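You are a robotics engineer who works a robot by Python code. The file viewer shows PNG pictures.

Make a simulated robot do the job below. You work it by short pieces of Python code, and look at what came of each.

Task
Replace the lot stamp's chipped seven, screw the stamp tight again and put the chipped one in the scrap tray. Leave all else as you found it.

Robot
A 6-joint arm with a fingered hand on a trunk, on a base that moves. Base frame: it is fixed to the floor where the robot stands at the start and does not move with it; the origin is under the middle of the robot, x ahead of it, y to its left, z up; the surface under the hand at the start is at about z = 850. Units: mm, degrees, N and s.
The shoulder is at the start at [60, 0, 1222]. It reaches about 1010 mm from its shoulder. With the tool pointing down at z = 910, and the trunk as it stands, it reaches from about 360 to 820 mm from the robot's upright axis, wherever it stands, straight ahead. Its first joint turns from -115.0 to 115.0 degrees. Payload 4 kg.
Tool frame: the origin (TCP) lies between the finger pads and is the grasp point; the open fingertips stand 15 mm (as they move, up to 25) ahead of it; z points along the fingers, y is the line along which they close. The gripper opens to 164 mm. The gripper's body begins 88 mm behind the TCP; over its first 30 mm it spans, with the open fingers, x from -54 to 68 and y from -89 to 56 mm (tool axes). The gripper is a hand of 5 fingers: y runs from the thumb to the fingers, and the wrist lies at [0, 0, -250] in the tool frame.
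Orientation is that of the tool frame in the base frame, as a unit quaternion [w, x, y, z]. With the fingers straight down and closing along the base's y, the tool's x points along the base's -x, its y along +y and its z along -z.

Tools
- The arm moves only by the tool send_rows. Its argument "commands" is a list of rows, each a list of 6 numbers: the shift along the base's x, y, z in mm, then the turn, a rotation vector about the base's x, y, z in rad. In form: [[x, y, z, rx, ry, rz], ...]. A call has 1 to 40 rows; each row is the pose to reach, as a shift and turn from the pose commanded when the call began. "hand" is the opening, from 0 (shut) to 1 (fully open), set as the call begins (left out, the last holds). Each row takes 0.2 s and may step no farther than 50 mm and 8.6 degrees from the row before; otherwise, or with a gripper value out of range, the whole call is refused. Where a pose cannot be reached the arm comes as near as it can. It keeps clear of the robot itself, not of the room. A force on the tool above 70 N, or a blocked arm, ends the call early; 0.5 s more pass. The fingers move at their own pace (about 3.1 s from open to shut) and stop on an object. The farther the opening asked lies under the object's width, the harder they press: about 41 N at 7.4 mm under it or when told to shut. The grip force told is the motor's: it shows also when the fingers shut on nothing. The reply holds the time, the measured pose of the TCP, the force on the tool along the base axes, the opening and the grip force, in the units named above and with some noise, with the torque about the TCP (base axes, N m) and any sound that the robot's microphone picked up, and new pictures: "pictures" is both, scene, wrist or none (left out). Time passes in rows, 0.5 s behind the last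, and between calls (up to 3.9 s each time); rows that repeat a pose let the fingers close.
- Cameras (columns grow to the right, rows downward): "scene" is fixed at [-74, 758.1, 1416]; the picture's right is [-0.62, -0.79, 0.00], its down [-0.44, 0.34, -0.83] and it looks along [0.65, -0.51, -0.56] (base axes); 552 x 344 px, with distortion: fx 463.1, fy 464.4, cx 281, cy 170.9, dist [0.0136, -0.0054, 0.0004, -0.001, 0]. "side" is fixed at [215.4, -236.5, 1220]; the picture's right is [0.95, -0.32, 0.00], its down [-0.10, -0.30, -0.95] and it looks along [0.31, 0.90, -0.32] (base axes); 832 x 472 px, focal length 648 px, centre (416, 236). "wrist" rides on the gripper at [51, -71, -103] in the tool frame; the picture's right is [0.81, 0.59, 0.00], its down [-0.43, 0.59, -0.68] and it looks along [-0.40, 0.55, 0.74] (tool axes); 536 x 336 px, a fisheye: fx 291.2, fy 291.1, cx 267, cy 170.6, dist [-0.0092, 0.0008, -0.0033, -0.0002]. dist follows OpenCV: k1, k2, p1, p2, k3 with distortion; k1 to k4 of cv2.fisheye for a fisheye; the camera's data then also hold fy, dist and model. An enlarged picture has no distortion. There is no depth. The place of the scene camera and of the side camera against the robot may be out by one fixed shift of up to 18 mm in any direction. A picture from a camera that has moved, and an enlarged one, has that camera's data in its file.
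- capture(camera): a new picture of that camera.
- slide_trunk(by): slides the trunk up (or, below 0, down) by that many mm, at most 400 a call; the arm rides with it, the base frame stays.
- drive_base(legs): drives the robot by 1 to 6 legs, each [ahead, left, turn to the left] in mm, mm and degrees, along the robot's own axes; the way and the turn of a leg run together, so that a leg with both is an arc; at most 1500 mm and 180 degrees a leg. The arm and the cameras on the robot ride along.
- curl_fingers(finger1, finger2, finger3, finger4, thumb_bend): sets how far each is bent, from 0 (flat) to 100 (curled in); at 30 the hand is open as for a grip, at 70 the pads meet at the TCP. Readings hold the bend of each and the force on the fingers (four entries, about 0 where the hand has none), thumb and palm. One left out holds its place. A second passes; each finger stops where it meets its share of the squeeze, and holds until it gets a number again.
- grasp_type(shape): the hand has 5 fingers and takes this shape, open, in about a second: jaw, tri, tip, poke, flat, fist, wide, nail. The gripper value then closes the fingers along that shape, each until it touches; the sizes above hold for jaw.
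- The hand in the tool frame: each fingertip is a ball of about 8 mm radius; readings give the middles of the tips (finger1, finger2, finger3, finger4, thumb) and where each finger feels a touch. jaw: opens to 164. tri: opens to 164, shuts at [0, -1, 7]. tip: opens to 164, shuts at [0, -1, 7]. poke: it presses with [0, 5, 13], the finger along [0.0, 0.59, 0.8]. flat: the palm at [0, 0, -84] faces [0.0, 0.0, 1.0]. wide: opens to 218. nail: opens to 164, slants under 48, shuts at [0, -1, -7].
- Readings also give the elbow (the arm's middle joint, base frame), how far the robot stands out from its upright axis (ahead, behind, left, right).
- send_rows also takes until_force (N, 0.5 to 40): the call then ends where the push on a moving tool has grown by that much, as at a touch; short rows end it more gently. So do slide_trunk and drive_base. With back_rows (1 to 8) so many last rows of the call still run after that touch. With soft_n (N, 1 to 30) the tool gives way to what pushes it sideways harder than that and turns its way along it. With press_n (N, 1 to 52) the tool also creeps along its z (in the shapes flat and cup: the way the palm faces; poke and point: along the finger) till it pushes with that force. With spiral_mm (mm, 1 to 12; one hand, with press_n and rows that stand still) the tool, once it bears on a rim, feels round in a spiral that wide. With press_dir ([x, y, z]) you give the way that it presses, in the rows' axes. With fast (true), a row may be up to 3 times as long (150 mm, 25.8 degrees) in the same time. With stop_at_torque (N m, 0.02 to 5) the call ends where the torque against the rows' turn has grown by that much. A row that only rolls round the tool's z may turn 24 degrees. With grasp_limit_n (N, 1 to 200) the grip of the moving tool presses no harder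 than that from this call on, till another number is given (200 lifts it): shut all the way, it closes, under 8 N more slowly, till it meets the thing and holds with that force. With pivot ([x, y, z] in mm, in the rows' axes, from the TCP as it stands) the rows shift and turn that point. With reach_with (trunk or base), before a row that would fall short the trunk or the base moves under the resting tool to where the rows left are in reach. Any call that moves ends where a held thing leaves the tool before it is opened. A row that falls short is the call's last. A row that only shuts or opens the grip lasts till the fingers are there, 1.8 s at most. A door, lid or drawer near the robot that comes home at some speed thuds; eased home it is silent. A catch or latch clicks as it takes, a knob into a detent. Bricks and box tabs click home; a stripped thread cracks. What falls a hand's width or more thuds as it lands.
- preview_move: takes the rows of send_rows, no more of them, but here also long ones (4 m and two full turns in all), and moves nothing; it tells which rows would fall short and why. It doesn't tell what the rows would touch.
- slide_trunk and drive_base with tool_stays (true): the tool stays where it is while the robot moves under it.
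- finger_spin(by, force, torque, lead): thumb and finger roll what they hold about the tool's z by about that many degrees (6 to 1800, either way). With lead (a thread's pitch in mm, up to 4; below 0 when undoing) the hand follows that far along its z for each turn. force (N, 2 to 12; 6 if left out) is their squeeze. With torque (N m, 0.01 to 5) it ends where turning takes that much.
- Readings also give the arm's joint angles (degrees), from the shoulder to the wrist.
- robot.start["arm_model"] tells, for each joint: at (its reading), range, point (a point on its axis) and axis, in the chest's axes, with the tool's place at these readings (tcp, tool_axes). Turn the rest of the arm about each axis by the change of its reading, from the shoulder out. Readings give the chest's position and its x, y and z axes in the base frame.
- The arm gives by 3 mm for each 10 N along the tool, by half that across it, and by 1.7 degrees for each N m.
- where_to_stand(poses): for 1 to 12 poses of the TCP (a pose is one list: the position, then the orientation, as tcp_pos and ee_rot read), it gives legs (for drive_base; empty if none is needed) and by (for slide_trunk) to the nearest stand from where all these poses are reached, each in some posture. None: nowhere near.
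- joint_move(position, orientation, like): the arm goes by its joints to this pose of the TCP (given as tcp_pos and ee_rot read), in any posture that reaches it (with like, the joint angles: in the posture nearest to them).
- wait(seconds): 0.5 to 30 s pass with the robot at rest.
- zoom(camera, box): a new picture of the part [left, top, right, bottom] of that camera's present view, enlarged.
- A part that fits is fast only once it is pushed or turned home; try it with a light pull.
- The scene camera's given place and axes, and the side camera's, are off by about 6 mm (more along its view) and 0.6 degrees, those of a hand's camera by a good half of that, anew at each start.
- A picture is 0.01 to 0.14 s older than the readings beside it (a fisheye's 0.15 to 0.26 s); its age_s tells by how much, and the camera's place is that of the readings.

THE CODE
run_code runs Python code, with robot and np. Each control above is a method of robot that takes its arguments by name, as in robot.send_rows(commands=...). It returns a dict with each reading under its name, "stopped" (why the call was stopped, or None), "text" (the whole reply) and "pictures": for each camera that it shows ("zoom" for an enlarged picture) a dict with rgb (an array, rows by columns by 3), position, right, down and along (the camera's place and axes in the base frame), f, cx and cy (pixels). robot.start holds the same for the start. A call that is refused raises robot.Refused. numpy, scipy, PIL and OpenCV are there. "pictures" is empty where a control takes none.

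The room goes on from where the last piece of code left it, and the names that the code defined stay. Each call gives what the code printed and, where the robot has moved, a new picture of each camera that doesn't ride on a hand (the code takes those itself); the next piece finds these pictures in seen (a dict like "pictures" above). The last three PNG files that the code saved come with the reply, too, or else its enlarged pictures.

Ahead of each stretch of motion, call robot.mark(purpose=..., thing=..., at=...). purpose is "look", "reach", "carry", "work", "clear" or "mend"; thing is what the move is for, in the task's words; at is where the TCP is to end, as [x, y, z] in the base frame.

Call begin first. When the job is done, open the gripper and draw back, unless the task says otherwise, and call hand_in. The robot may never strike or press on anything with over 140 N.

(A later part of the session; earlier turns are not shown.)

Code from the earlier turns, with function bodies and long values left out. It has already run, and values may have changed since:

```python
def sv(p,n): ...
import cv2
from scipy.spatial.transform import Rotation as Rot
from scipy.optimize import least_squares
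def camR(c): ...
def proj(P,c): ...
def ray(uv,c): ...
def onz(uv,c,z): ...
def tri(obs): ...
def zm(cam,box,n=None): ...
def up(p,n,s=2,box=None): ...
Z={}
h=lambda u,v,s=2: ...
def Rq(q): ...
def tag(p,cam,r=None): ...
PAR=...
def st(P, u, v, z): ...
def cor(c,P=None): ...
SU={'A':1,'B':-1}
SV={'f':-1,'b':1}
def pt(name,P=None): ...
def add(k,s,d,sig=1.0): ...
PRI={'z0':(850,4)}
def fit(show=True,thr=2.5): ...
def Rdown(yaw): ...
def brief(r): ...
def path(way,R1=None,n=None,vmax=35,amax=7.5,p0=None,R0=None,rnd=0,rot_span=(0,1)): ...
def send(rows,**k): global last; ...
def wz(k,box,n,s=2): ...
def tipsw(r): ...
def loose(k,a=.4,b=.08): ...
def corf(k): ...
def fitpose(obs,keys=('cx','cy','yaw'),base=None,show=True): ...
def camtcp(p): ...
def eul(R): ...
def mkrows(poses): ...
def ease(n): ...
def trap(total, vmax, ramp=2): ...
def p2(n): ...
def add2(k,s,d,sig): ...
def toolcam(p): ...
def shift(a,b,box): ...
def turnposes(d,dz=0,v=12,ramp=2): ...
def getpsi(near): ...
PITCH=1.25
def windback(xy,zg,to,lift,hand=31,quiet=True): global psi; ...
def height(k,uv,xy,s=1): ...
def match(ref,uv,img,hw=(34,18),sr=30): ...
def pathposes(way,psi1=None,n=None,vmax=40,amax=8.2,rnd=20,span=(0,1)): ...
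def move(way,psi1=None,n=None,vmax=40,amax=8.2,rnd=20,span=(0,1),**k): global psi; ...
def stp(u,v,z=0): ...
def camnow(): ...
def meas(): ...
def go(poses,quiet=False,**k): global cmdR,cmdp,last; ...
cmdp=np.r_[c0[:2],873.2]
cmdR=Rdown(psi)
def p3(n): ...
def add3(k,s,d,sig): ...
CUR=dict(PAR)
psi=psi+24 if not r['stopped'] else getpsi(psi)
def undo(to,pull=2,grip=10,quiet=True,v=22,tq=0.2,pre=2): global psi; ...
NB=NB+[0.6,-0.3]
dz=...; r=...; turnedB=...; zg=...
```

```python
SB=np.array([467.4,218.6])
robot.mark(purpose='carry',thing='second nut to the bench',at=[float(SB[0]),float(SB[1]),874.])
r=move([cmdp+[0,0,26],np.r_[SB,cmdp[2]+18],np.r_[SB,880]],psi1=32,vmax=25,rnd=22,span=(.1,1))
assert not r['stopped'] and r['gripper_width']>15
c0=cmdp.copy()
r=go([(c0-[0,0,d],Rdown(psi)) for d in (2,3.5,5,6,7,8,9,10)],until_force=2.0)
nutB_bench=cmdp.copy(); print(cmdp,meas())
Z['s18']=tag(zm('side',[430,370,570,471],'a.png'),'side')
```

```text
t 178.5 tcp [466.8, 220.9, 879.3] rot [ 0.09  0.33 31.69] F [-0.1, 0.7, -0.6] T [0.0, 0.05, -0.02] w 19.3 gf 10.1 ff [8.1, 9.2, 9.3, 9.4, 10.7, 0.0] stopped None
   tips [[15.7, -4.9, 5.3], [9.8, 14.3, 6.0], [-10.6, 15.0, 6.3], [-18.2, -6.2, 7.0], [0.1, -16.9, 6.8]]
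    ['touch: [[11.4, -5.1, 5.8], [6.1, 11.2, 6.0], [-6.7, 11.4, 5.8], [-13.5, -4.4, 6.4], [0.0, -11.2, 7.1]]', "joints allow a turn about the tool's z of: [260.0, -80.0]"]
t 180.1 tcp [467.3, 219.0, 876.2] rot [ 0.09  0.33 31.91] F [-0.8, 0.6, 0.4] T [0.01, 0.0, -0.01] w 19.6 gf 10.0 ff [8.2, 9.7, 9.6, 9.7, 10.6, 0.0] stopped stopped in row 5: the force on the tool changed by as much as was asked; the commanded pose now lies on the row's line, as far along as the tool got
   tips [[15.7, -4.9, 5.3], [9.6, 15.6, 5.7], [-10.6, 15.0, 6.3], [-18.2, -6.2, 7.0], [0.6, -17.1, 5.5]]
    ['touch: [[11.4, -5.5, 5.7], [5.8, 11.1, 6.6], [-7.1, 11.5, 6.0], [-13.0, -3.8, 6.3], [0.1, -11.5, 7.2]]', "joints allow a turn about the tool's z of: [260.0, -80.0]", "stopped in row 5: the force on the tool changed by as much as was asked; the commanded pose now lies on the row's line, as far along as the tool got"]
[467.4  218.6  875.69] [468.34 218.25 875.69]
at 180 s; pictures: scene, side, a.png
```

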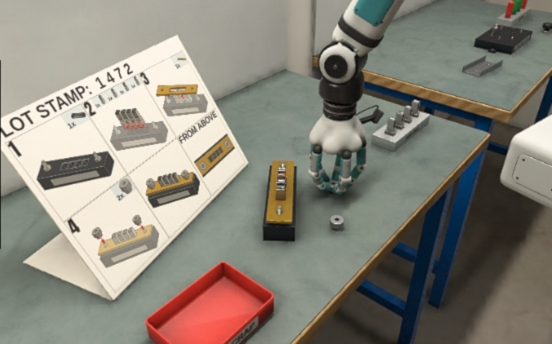

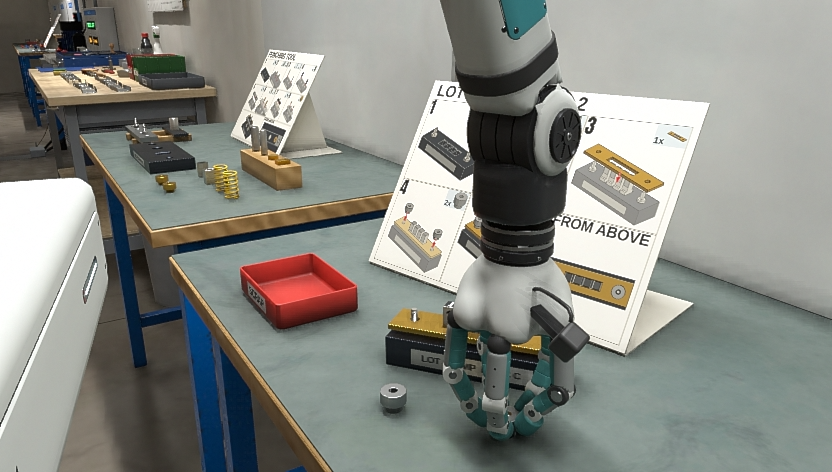

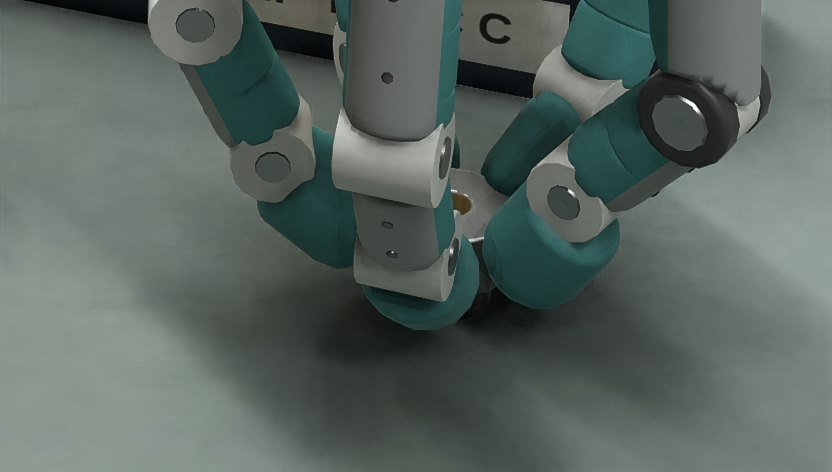

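```python
print(onz((449,203),cor(Z['s18']),PAR['z0']+PAR['zn']-PAR['zp']),height('s18',(449,203),meas()[:2]))
wz('w15',[170,70,370,260],'b.png',2)
Z['c5']=tag(zm('scene',[295,150,387,235]),'scene'); up(Z['c5'],'c.png')
Z['s19']=tag(zm('side',[460,400,540,455],'a.png'),'side')
```

```text
[467.83 217.86 871.63] (np.float64(871.26), array([1.42, 0.07]))
at 180 s; pictures: b.png, c.png, a.png
```

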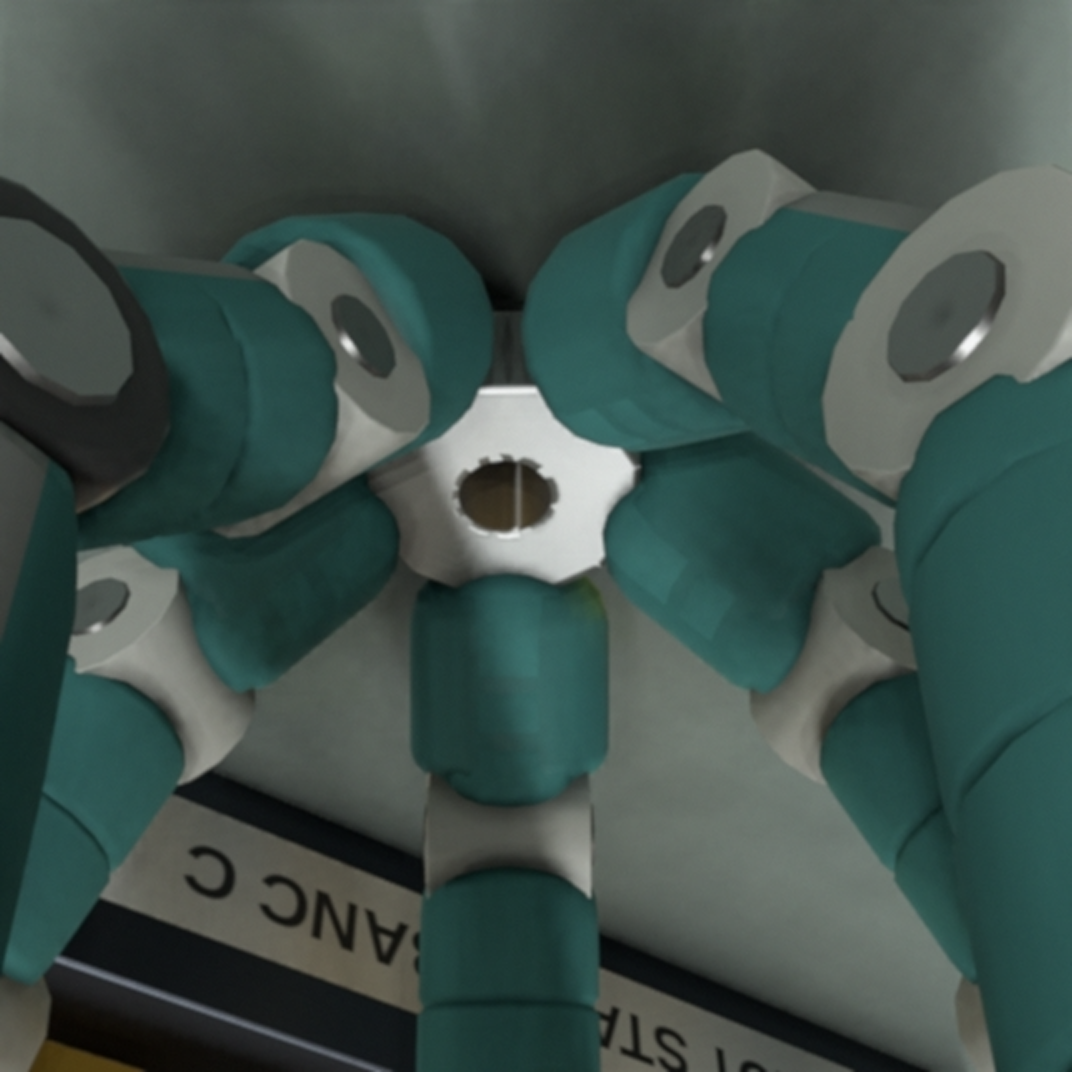

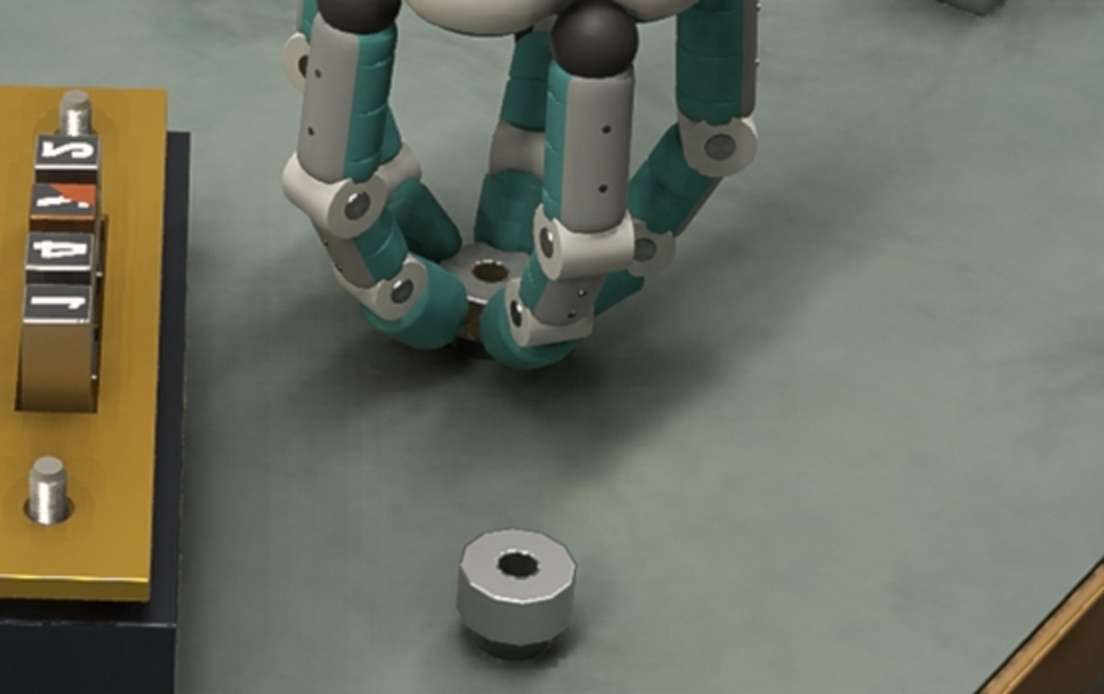

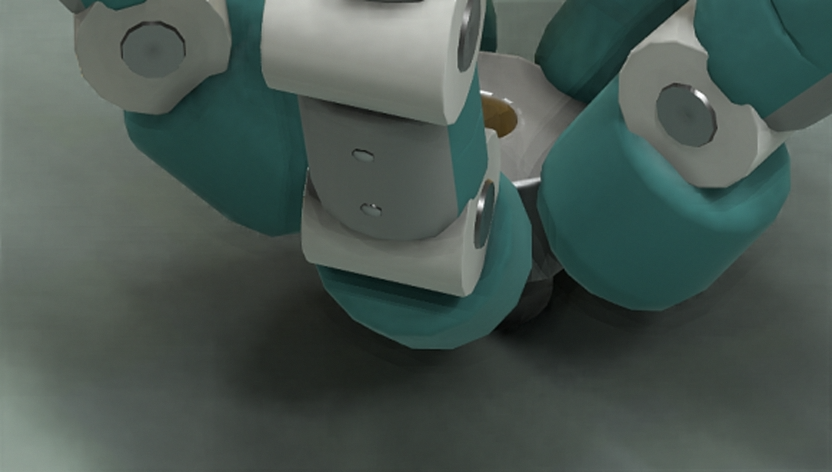

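```python
bA=tri([((323,351),cor(Z['s16'])),(h(518,565),cor(Z['c5']))]); bB=tri([((449,203),cor(Z['s18'])),(h(489,271),cor(Z['c5']))]); print(bA,bB)
robot.mark(purpose='clear',thing='second nut',at=[float(cmdp[0]),float(cmdp[1]),950.])
r=go([(cmdp.copy(),cmdR)],hand=32/164,quiet=True)
mid=(stp(0,3)[:2]+cmdp[:2])/2
r=move([np.r_[cmdp[:2],935],np.r_[cmdp[:2]*.6+.4*stp(0,3)[:2],955]],psi1=0,n=7,rnd=30,span=(.15,1),hand=60/164,quiet=True)
G=stp(0,3)
robot.mark(purpose='reach',thing='plate of the lot stamp',at=[float(G[0]),float(G[1]),901.5])
last=robot.grasp_type(shape='tip')
r=move([np.r_[G[:2],955],np.r_[G[:2],940]],psi1=CUR['yaw']-90,n=10,rnd=25,hand=62/164)
print(meas(),cmdp)
wz('w16',[120,0,420,260],'a.png')
Z['s20']=tag(zm('side',[378,270,578,395],'b.png'),'side')
```

```text
(array([382.86, 290.07, 870.49]), [0.1392412265881692, 0.1392412265882884]) (array([468.3 , 218.66, 871.07]), [0.05724806135334667, 0.05724806135352709])
t 186.7 tcp [493.6, 337.4, 938.6] rot [  0.11   0.04 -40.24] F [0.3, 0.5, 0.0] T [-0.01, 0.03, 0.01] w 61.6 gf 0.0 ff [0.1, 0.1, 0.0, 0.1, 0.0, 0.0] stopped None
   tips [[110.5, -35.5, -8.3], [20.5, 28.1, 5.9], [-21.0, 30.0, 5.5], [-111.8, -36.4, -10.8], [0.3, -38.0, 6.2]]
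    ["joints allow a turn about the tool's z of: [180.0, -160.0]"]
[493.79 336.77 938.41] [492.75 335.56 940.  ]
at 187 s; pictures: scene, side, a.png, b.png
```

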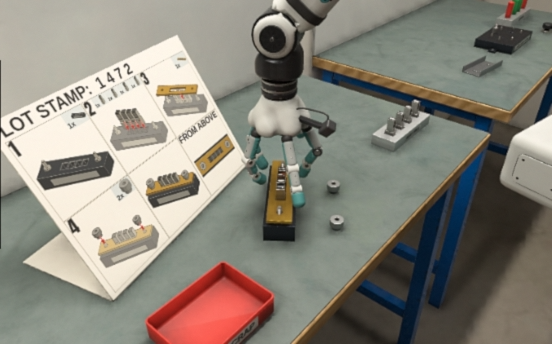

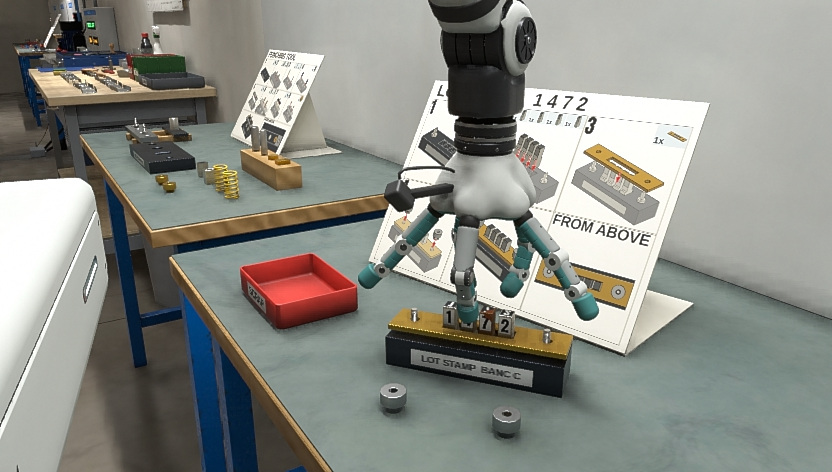

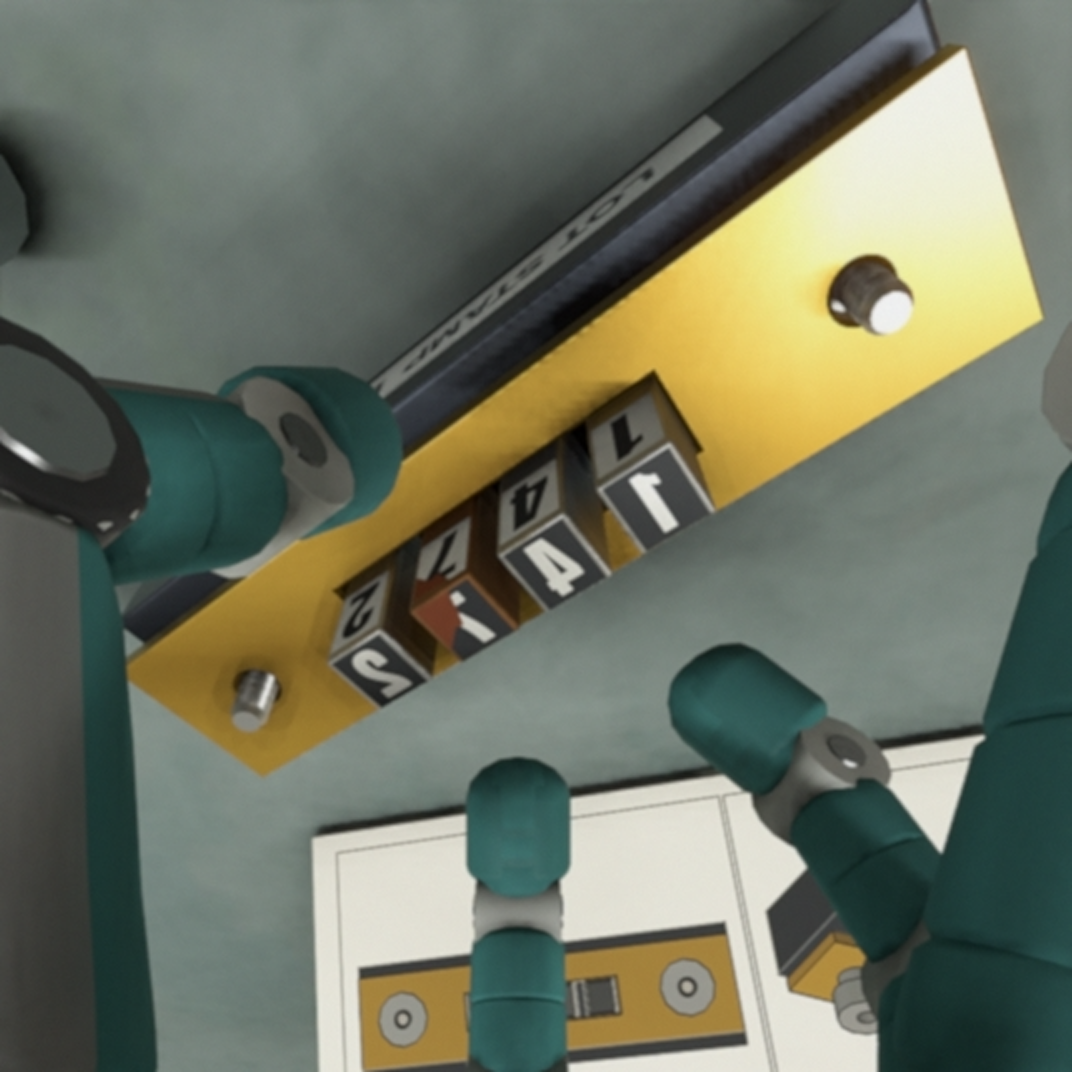

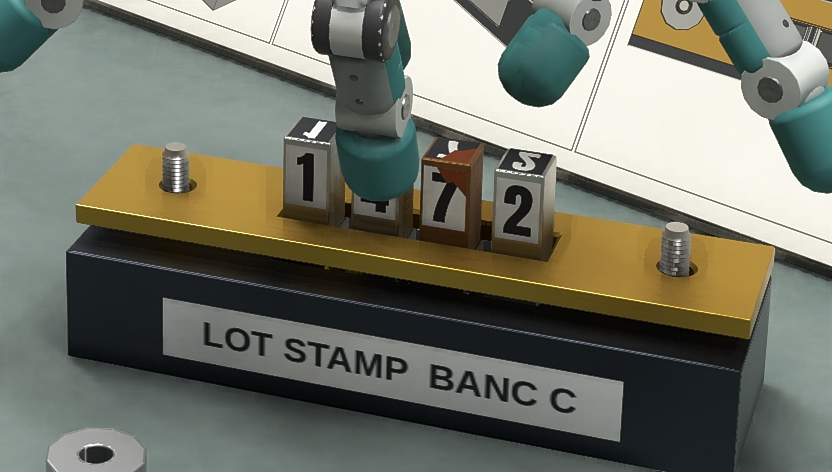

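```python
def spt(n,P=None):
    P=P or CUR
    if isinstance(n,str) and n.startswith('stud'): return st(P,SU[n[-1]]*P['Ln'],0,P['zs'])
    return pt(n,P)
def handpose(k,d,s=2,P=None,show=True):
    tc=toolcam(Z[k]); t0,R0=camtcp(Z[k]); X=np.array([spt(n,P) for n,_ in (d.items() if isinstance(d,dict) else d)]); U=np.array([h(*uv,s) for _,uv in (d.items() if isinstance(d,dict) else d)])
    def res(x):
        R=Rot.from_rotvec(np.radians(x[3:])).as_matrix()@R0
        return np.r_[(proj((X-x[:3])@R,tc)-U).ravel(),x[3:5]/.1,x[5]/.5]
    o=least_squares(res,np.r_[t0,0,0,0]); R=Rot.from_rotvec(np.radians(o.x[3:])).as_matrix()@R0
    if show: print('hand',o.x[:3],eul(R),'read',t0,eul(R0),'cmd',cmdp,'rms',np.sqrt(np.mean(o.fun**2)).round(2))
    return o.x[:3],R
t,R=handpose('w16',{'stud A':(890,311),'stud B':(247,719),'pl Af':(966,50),'pl Ab':(1044,319),'pl Bb':(263,777),'pl Bf':(127,679),'t1 Af':(669,443),'t1 Ab':(715,511),'t1 Bb':(645,552),'t1 Bf':(597,489),'t4 Af':(563,512),'t4 Ab':(611,573),'t4 Bb':(549,611),'t4 Bf':(498,554),'t2 Af':(380,628),'t2 Ab':(432,677),'t2 Bb':(382,708),'t2 Bf':(329,662),'sl Af':(655,370),'sl Ab':(704,450),'sl Bf':(333,591)})
print(G)
print(proj(t+np.array(last['fingertips'])@R.T,cor(Z['s20'])))
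```

```text
hand [492.64 335.12 938.13] [ -0.02   0.07 -40.16] read [493.48 337.09 938.22] [  0.05  -0.07 -40.11] cmd [492.75 335.56 940.  ] rms 1.0
[492.75 335.56 851.35]
[[  5.75  49.72]
 [381.82  58.48]
 [523.81  74.91]
 [824.88 165.52]
 [383.36 161.49]]
at 187 s; pictures: none, as the robot has not moved
```

```python
r=move([np.r_[G[:2],902.8]],n=5)
assert not r['stopped'] and np.linalg.norm(r['wrist_force'])<3
r=go([(cmdp.copy(),cmdR)]*3,hand=39/164,grasp_limit_n=16)
wz('w17',[120,20,440,300],'a.png')
Z['s21']=tag(zm('side',[378,270,578,395],'b.png'),'side')
```

```text
t 188.2 tcp [492.2, 336.8, 901.9] rot [  0.11   0.04 -40.24] F [0.2, -0.5, 0.1] T [0.01, 0.0, 0.01] w 61.8 gf 0.0 ff [0.1, 0.0, 0.1, 0.1, 0.0, 0.1] stopped None
   tips [[111.3, -35.7, -9.3], [23.4, 30.3, 6.4], [-24.0, 31.3, 7.3], [-112.8, -36.4, -10.9], [0.7, -38.7, 7.0]]
    ["joints allow a turn about the tool's z of: [180.0, -160.0]"]
t 189.9 tcp [492.5, 337.0, 901.5] rot [  0.11   0.04 -40.24] F [-0.3, 1.0, 0.2] T [0.01, -0.03, -0.06] w 46.2 gf 16.0 ff [0.0, 7.9, 7.3, 0.0, 14.2, 0.0] stopped None
   tips [[97.8, -32.1, 0.9], [16.2, 24.6, 5.8], [-16.3, 25.1, 6.2], [-99.3, -31.4, 0.1], [0.0, -30.0, 5.4]]
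    ['mean force: [0.56, 0.62, 0.05]', 'touch: [-, [16.3, 18.4, 5.7], [-15.4, 19.1, 5.9], -, [-0.5, -24.8, 5.7]]', "joints allow a turn about the tool's z of: [180.0, -160.0]"]
at 190 s; pictures: scene, side, a.png, b.png
```

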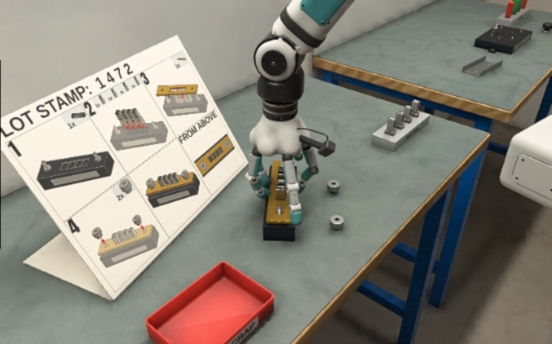

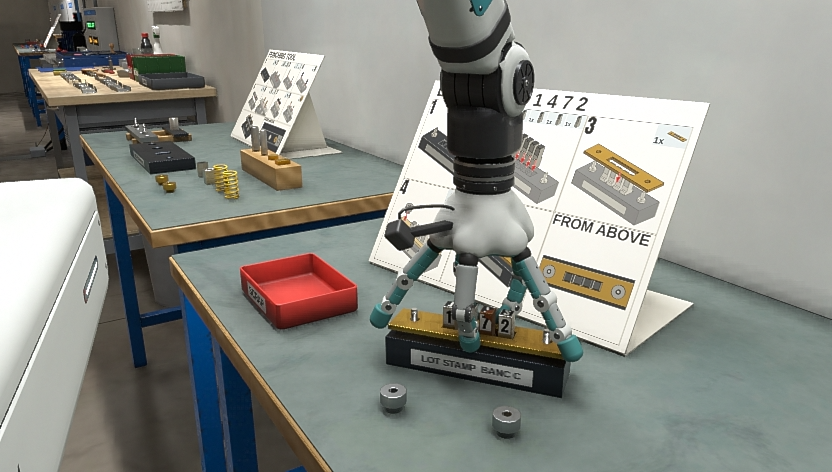

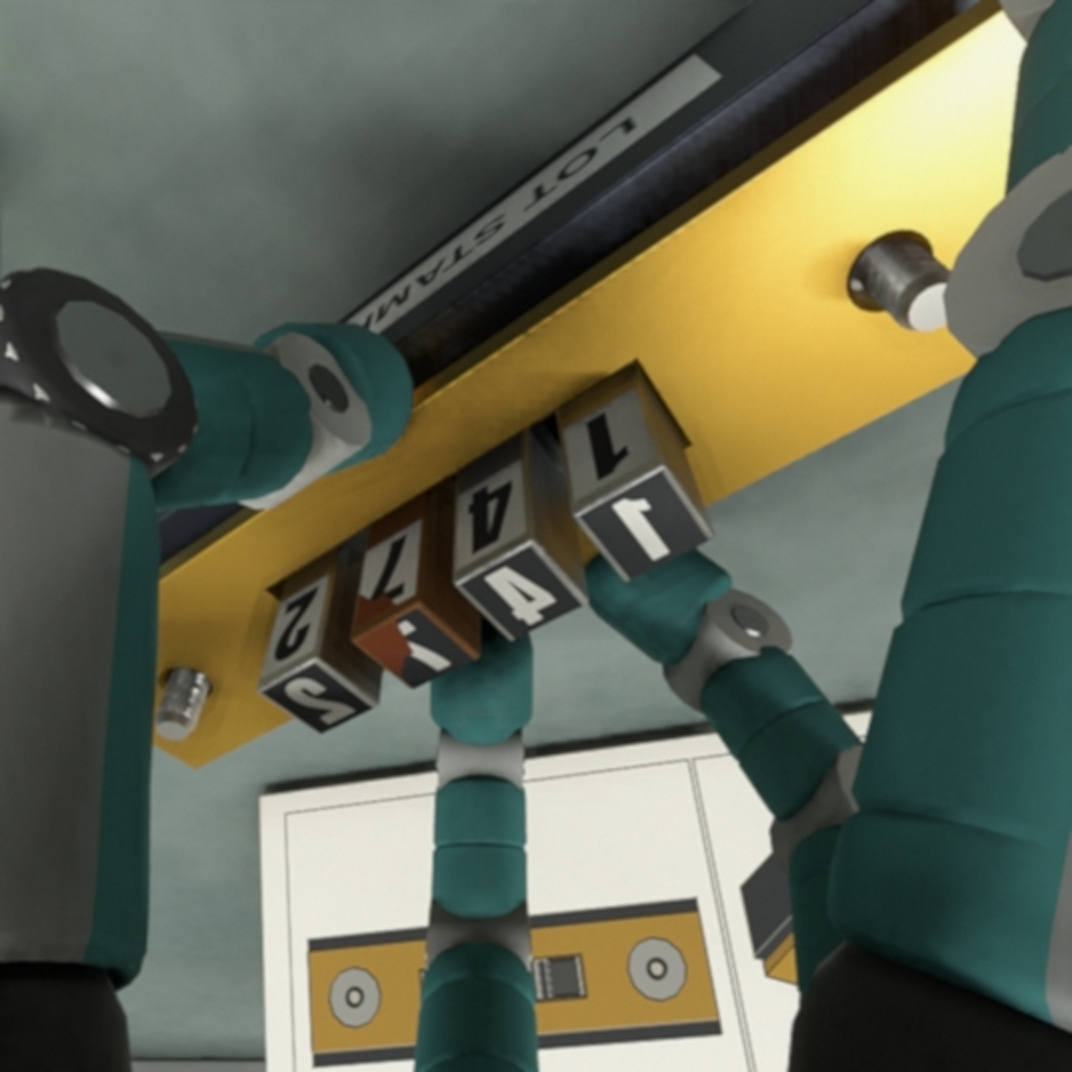

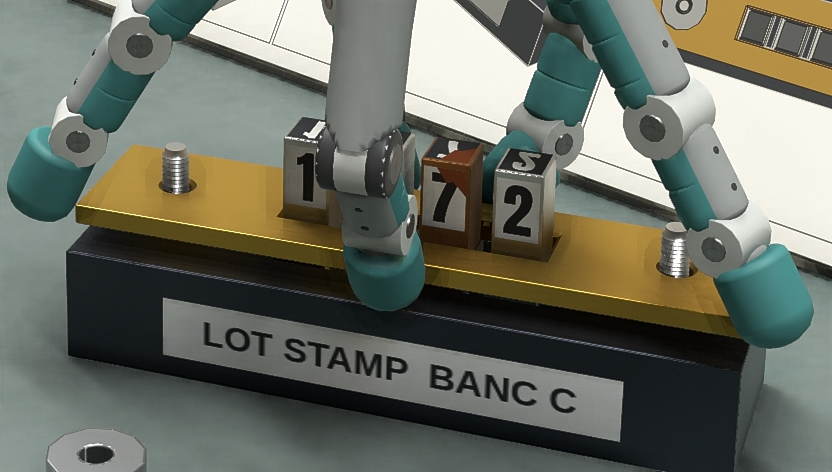

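```python
plate_grip_cmd=cmdp.copy()
robot.mark(purpose='carry',thing='plate onto the two nuts on the bench',at=[427.5,256.7,881.])
c0=cmdp.copy()
r=go([(c0+[0,0,d],cmdR) for d in (1.5,4.5,9,15,22,29,35,40,42)])
wz('w18',[120,20,440,300],'a.png')
Z['s22']=tag(zm('side',[378,260,578,395],'b.png'),'side')
```

```text
t 192.2 tcp [493.1, 337.0, 943.0] rot [  0.11   0.04 -40.24] F [0.9, 0.2, -3.7] T [-0.03, -0.01, 0.01] w 41.2 gf 13.1 ff [0.1, 4.2, 4.0, 0.1, 8.3, 0.0] stopped None
   tips [[88.8, -28.6, 4.6], [11.4, 20.7, 4.2], [-12.1, 21.5, 4.5], [-99.3, -31.4, 0.1], [0.5, -25.6, 4.5]]
    ['touch: [-, [14.2, 17.1, 13.1], [-13.8, 16.6, 13.8], -, [1.1, -27.5, 14.4]]', "joints allow a turn about the tool's z of: [180.0, -160.0]"]
at 192 s; pictures: scene, side, a.png, b.png
```

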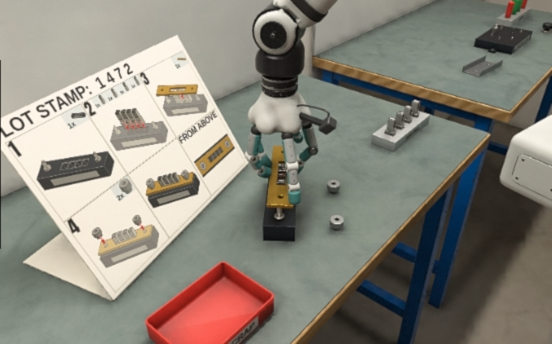

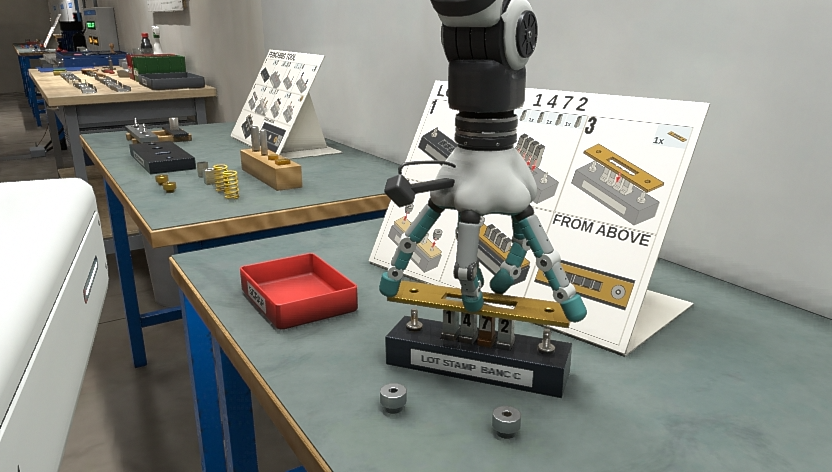

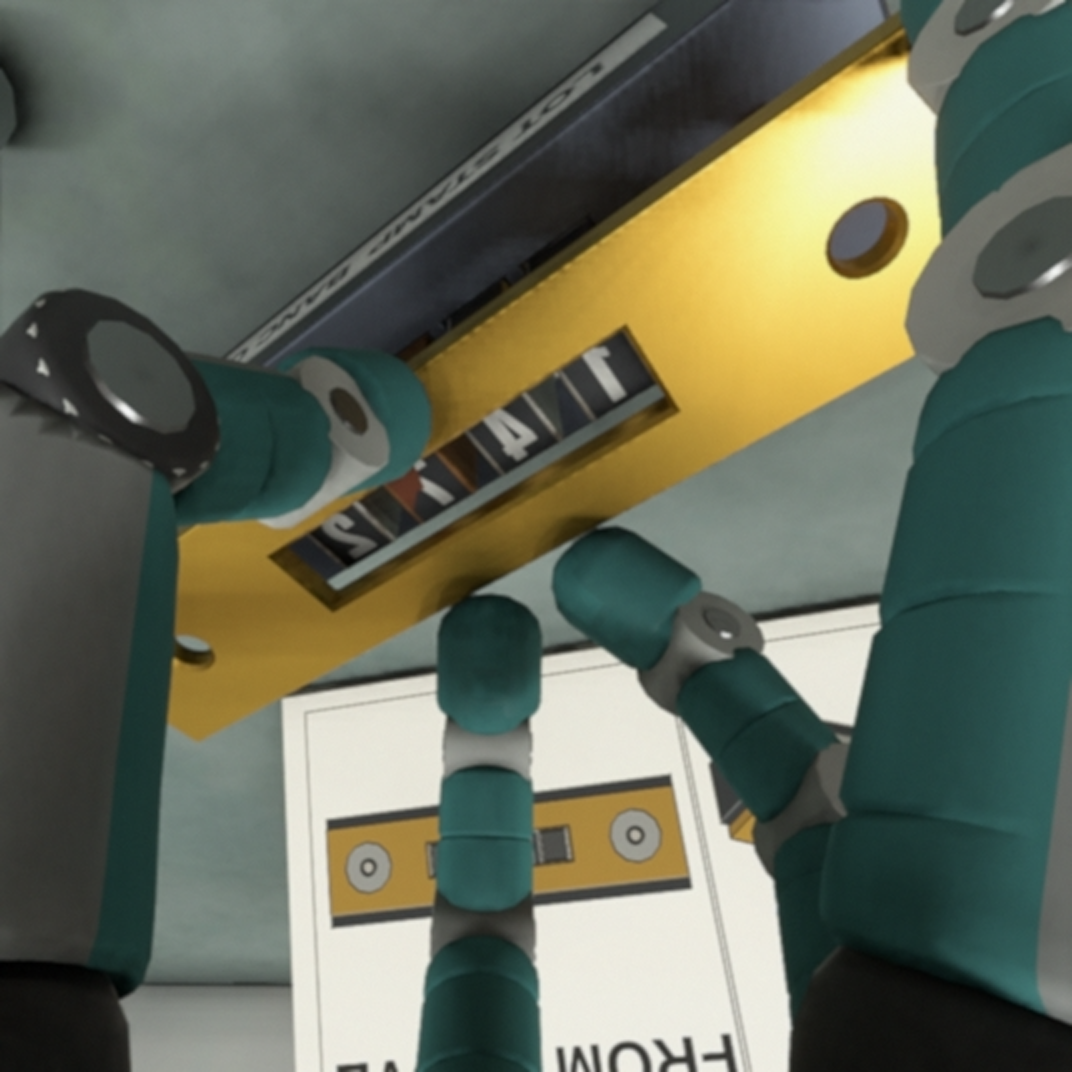

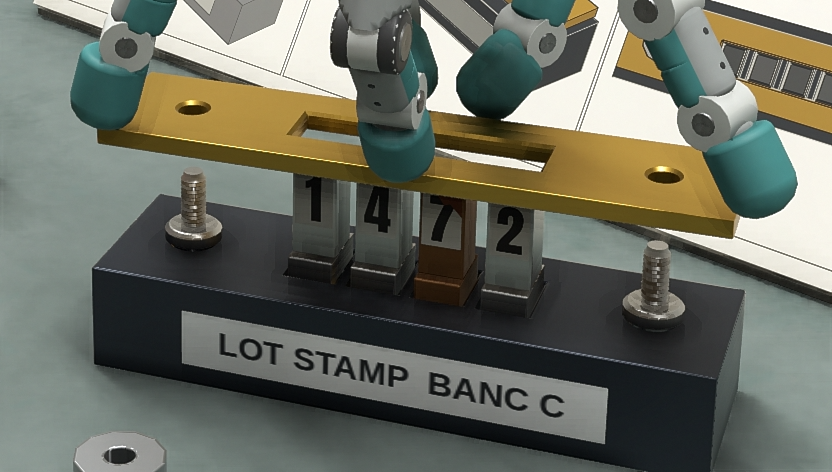

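```python
def platepts(n):
    w=n.split(); su=SU[w[1][0]]
    if w[0]=='hole': return np.array([su*PAR['Ln'],0,0.])
    sv_=SV[w[1][1]]
    if w[0]=='sl': return np.array([su*PAR['Ls'],sv_*PAR['Ws'],0.])
    return np.array([su*PAR['Lp'],sv_*PAR['Wp'],PAR['tp'] if len(w)>2 else 0.])
def plate_in_tool(k,d,s=2):
    tc=toolcam(Z[k]); X=np.array([platepts(n) for n in d]); U=np.array([h(*uv,s) for uv in d.values()])
    o=least_squares(lambda x:(proj(X@Rot.from_rotvec(np.radians(x[3:])).as_matrix().T+x[:3],tc)-U).ravel(),[0,-3,8,0,0,0.])
    print('plate in tool',o.x,'rms',np.sqrt(np.mean(o.fun**2)).round(2)); return o.x
plate_in_tool('w17',{'sl Af':(638,359),'sl Ab':(693,444),'sl Bf':(266,588),'pl Bb':(196,769),'hole A':(891,272)})
plate_in_tool('w18',{'sl Af':(626,324),'sl Ab':(682,409),'sl Bf':(267,557),'sl Bb':(334,612),'pl Bb':(199,743),'hole A':(867,238)})
last=robot.wait(seconds=0.8); brief(last)
wz('w19',[120,20,440,300],'a.png')
print(shift(Z['w18'],Z['w19'],[400,80,470,160]),shift(Z['w18'],Z['w19'],[125,260,200,320]))
Z['s23']=tag(zm('side',[378,260,578,395],'b.png'),'side'); print(shift(Z['s22'],Z['s23'],[150,90,240,125]),shift(Z['s22'],Z['s23'],[620,155,700,195]))
```

```text
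plate in tool [ 0.27 -3.08  3.67  0.54 -0.34  0.18] rms 0.31
plate in tool [ 0.67 -5.02 10.84  0.3  -0.92  0.07] rms 0.54
t 193.0 tcp [493.1, 337.1, 943.0] rot [  0.11   0.04 -40.24] F [0.2, -0.2, -3.7] T [-0.01, 0.01, 0.02] w 41.2 gf 10.1 ff [0.1, 2.6, 2.6, 0.0, 5.3, 0.0] stopped None
   tips [[88.8, -28.6, 4.6], [11.4, 20.7, 4.2], [-12.1, 21.5, 4.5], [-99.3, -31.4, 0.1], [0.5, -25.6, 4.5]]
    ['mean force: [0.44, -0.17, -3.34]', 'touch: [-, [14.2, 17.1, 14.3], [-13.5, 15.3, 13.1], -, [1.3, -28.6, 13.7]]']
((2.362178716450771, -0.17089404424289256), 0.1696436064110862) ((0.059415765720302716, -0.6311520069875236), 0.9588101298014323)
((-0.7843138765723481, 1.9117456816530378), 1.0141531685252247) ((-0.5423998051099517, 0.04939122086179992), 0.9678894087672234)
at 193 s; pictures: scene, side, a.png, b.png
```

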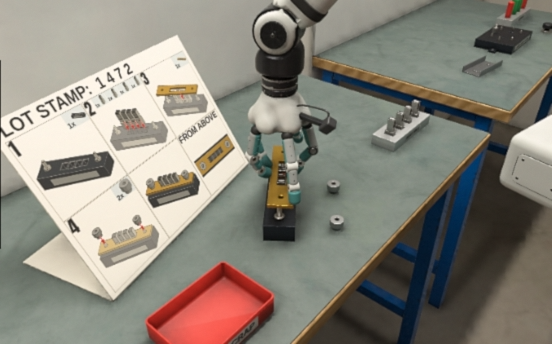

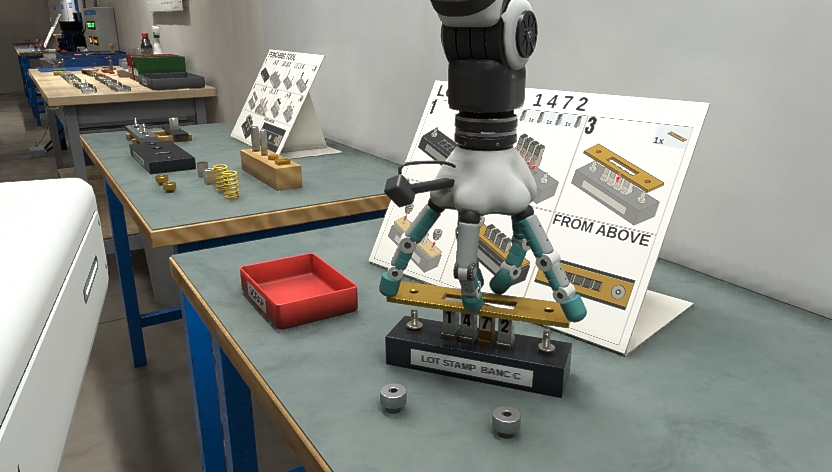

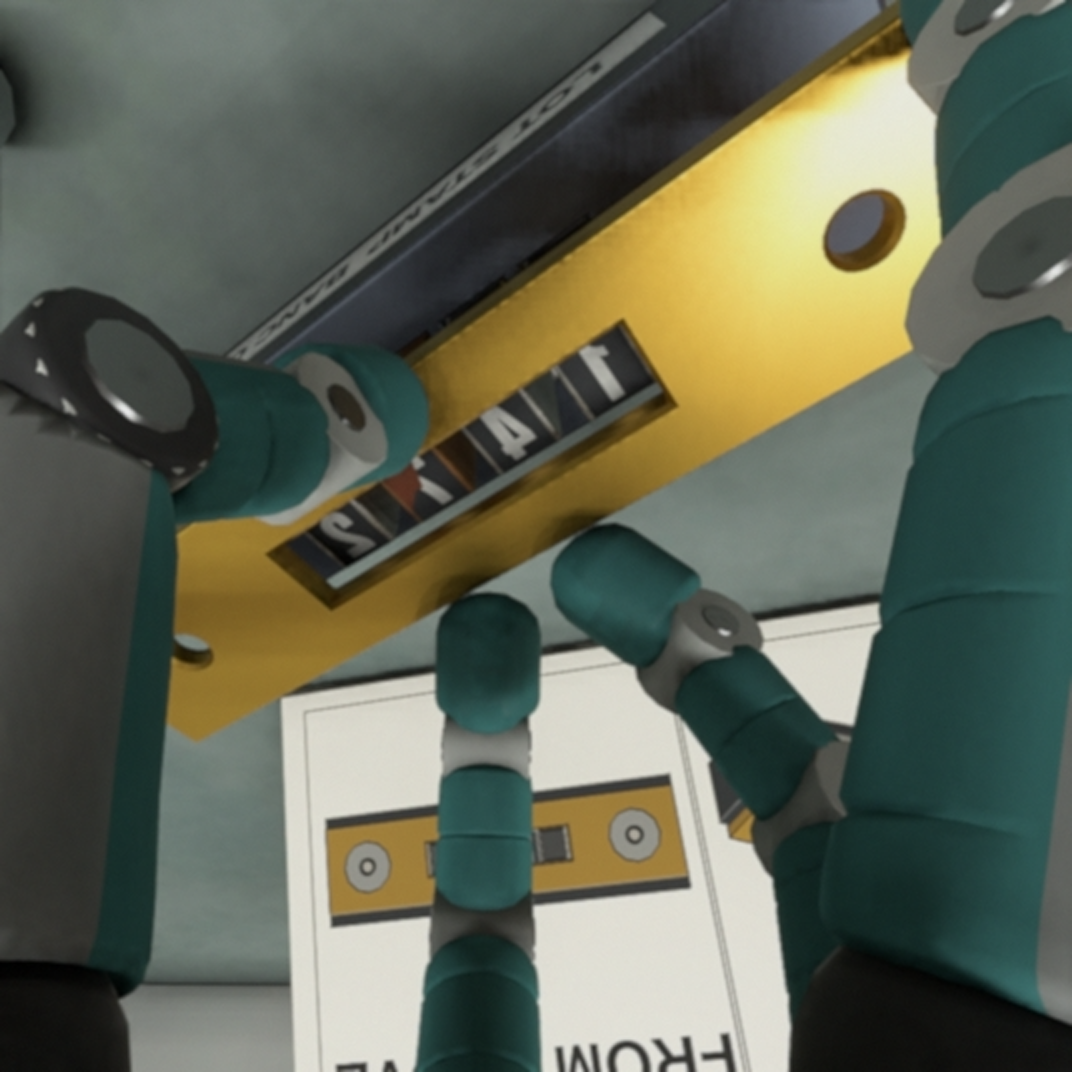

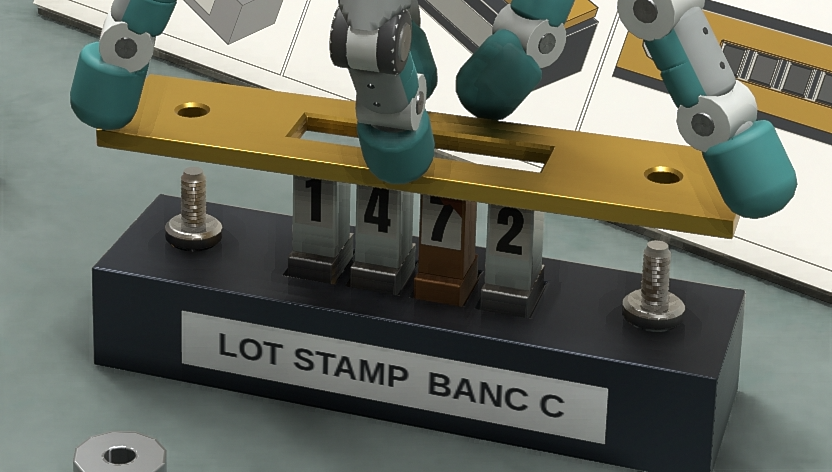

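```python
vdir=Rdown(psi)[:,1]
robot.mark(purpose='mend',thing='firm up the grip on the plate',at=[float(x) for x in cmdp+1.9*vdir])
c1=cmdp+1.9*vdir
r=go([(c1,cmdR)]*2,hand=33/164,grasp_limit_n=15)
wz('w20',[120,20,440,300],'a.png')
Z['s24']=tag(zm('side',[378,260,578,395],'b.png'),'side')
def track(a,b,uv,s=2,hw=12):
    g=lambda x:cv2.cvtColor(x['rgb'],cv2.COLOR_RGB2GRAY)
    p0=np.array([[h(*uv,s)]],np.float32)
    p1,st_,e=cv2.calcOpticalFlowPyrLK(g(a),g(b),p0,None,winSize=(2*hw+1,2*hw+1),maxLevel=2)
    return tuple((p1[0,0]+.5)*s-.5)
PF={'sl Af':(626,324),'sl Ab':(682,409),'sl Bf':(267,557),'sl Bb':(334,612),'pl Bb':(199,743),'hole A':(867,238)}
for k in('w18','w19','w20'): plate_in_tool(k,{n:track(Z['w18'],Z[k],uv,hw=24 if n[0]=='h' else 7) for n,uv in PF.items()})
```

```text
t 193.7 tcp [493.8, 335.7, 945.0] rot [  0.11   0.04 -40.24] F [-0.5, 0.4, -0.6] T [0.04, -0.02, 0.0] w 33.4 gf 15.2 ff [0.0, 0.0, 0.0, 0.0, 0.1, 0.0] stopped stopped in row 2: the held thing left the tool; the commanded pose is now the measured one
   tips [[109.7, -34.7, -7.1], [10.9, 15.9, 5.6], [-12.4, 16.1, 5.4], [-109.6, -35.6, -8.1], [0.2, -19.7, 3.5]]
    ["joints allow a turn about the tool's z of: [180.0, -160.0]", 'stopped in row 2: the held thing left the tool; the commanded pose is now the measured one']
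plate in tool [ 0.67 -5.02 10.84  0.3  -0.92  0.07] rms 0.54
plate in tool [  0.54  -3.29   9.87 -12.22   1.67  -5.44] rms 9.5
plate in tool [  5.54  -0.79  -5.51 215.21 -49.08   9.01] rms 53.71
at 194 s; pictures: scene, side, a.png, b.png
```

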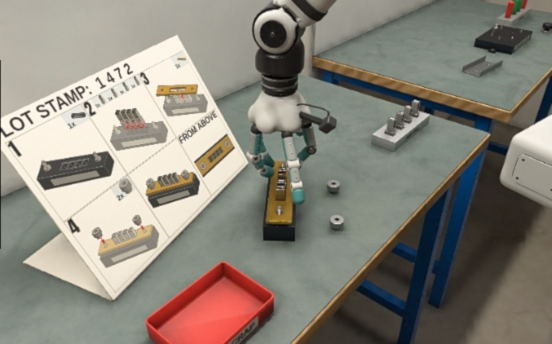

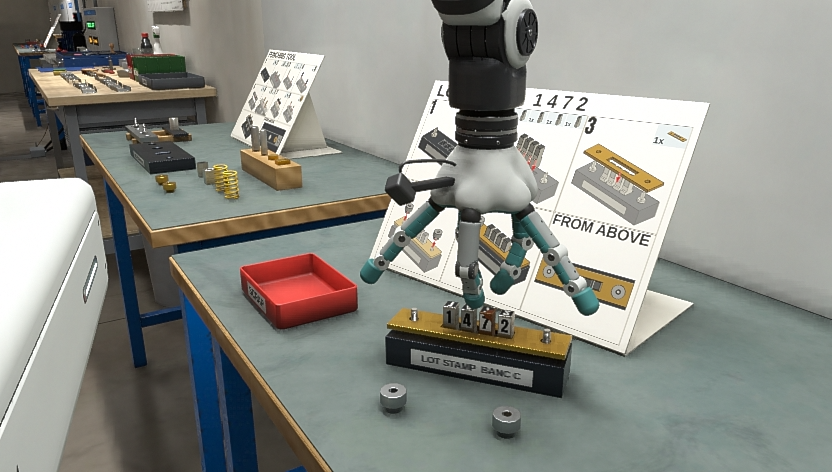

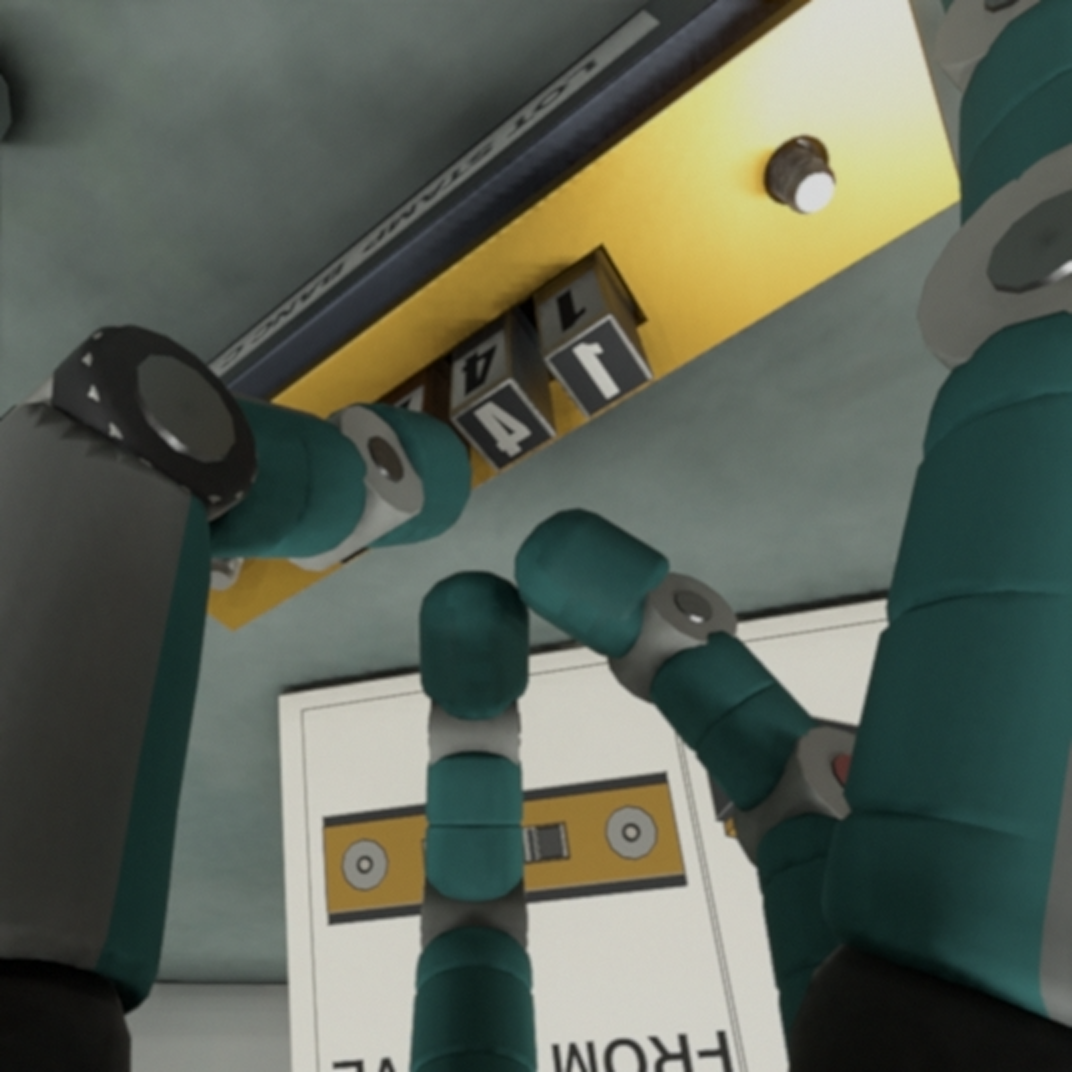

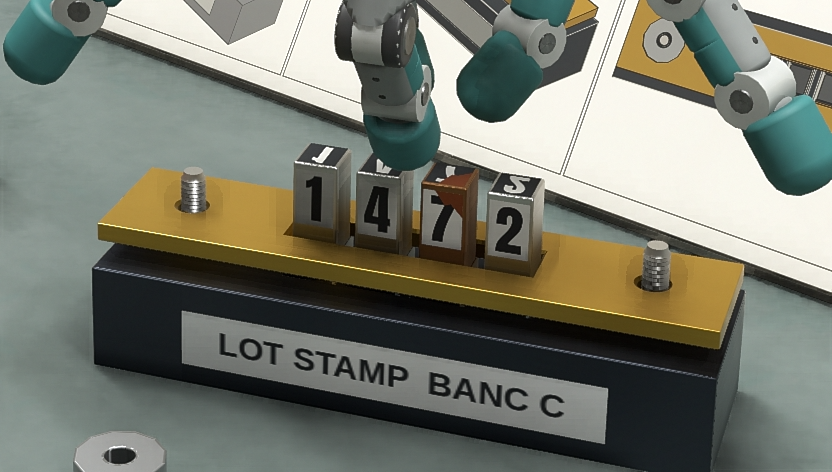

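```python
PRI['z0']=(850,.2); fit(False)
CUR=dict(PAR); CUR.update(cx=PAR['cx3'],cy=PAR['cy3'],yaw=PAR['yaw3']); ORIG=dict(PAR)
print({k:round(float(CUR[k]),2) for k in('cx','cy','yaw','z0','hb','zp','tp','zt','zs','zn','Ln','wrist0','wrist1','wrist2')})
plate_in_tool('w17',{'sl Af':(638,359),'sl Ab':(693,444),'sl Bf':(266,588),'pl Bb':(196,769),'hole A':(891,272)})
Pp=fitpose([('s24',1,{'pl Af':(98,224),'pl Bf':(720,332),'pl Bb':(745,263),'pl Ab':(151,167),'hole':(0,0)})]) if False else fitpose([('s24',1,{'pl Af':(98,224),'pl Bf':(720,332),'pl Bb':(745,263),'pl Ab':(151,167)})])
P0=fitpose([('s20',1,{'pl Af':(77,205),'pl Bf':(751,320),'pl Bb':(775,248),'pl Ab':(131,144)})])
print(proj([pt(n,CUR) for n in('ba Af','ba Bf','ba Bb','ba Ab')],cor(Z['s24'])))
t,R=handpose('w20',{'stud A':(815,192),'t1 Af':(610,314),'t1 Ab':(654,378),'t1 Bb':(590,419),'t1 Bf':(544,358),'t4 Af':(512,378),'t4 Ab':(557,436),'t4 Bb':(499,471),'t4 Bf':(451,417)})
```

```text
{'cx': 490.84, 'cy': 333.25, 'yaw': 49.97, 'z0': 850.02, 'hb': 33.41, 'zp': 45.45, 'tp': 5.57, 'zt': 69.68, 'zs': 57.38, 'zn': 65.74, 'Ln': 72.58, 'wrist0': -0.3, 'wrist1': 2.57, 'wrist2': 2.43}
plate in tool [ 0.29 -3.09  4.92  0.55 -0.34  0.18] rms 0.31
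{'cx': 490.18, 'cy': 333.59, 'yaw': 49.65} rms px 0.8
{'cx': 491.05, 'cy': 332.69, 'yaw': 50.02} rms px 0.83
[[ 93.   267.78]
 [717.45 378.79]
 [746.08 290.6 ]
 [160.29 194.54]]
hand [494.02 336.35 943.62] [  0.1    0.05 -40.08] read [493.99 336.22 944.98] [  0.1    0.05 -40.17] cmd [494.15 335.48 944.99] rms 0.54
at 194 s; pictures: none, as the robot has not moved
```

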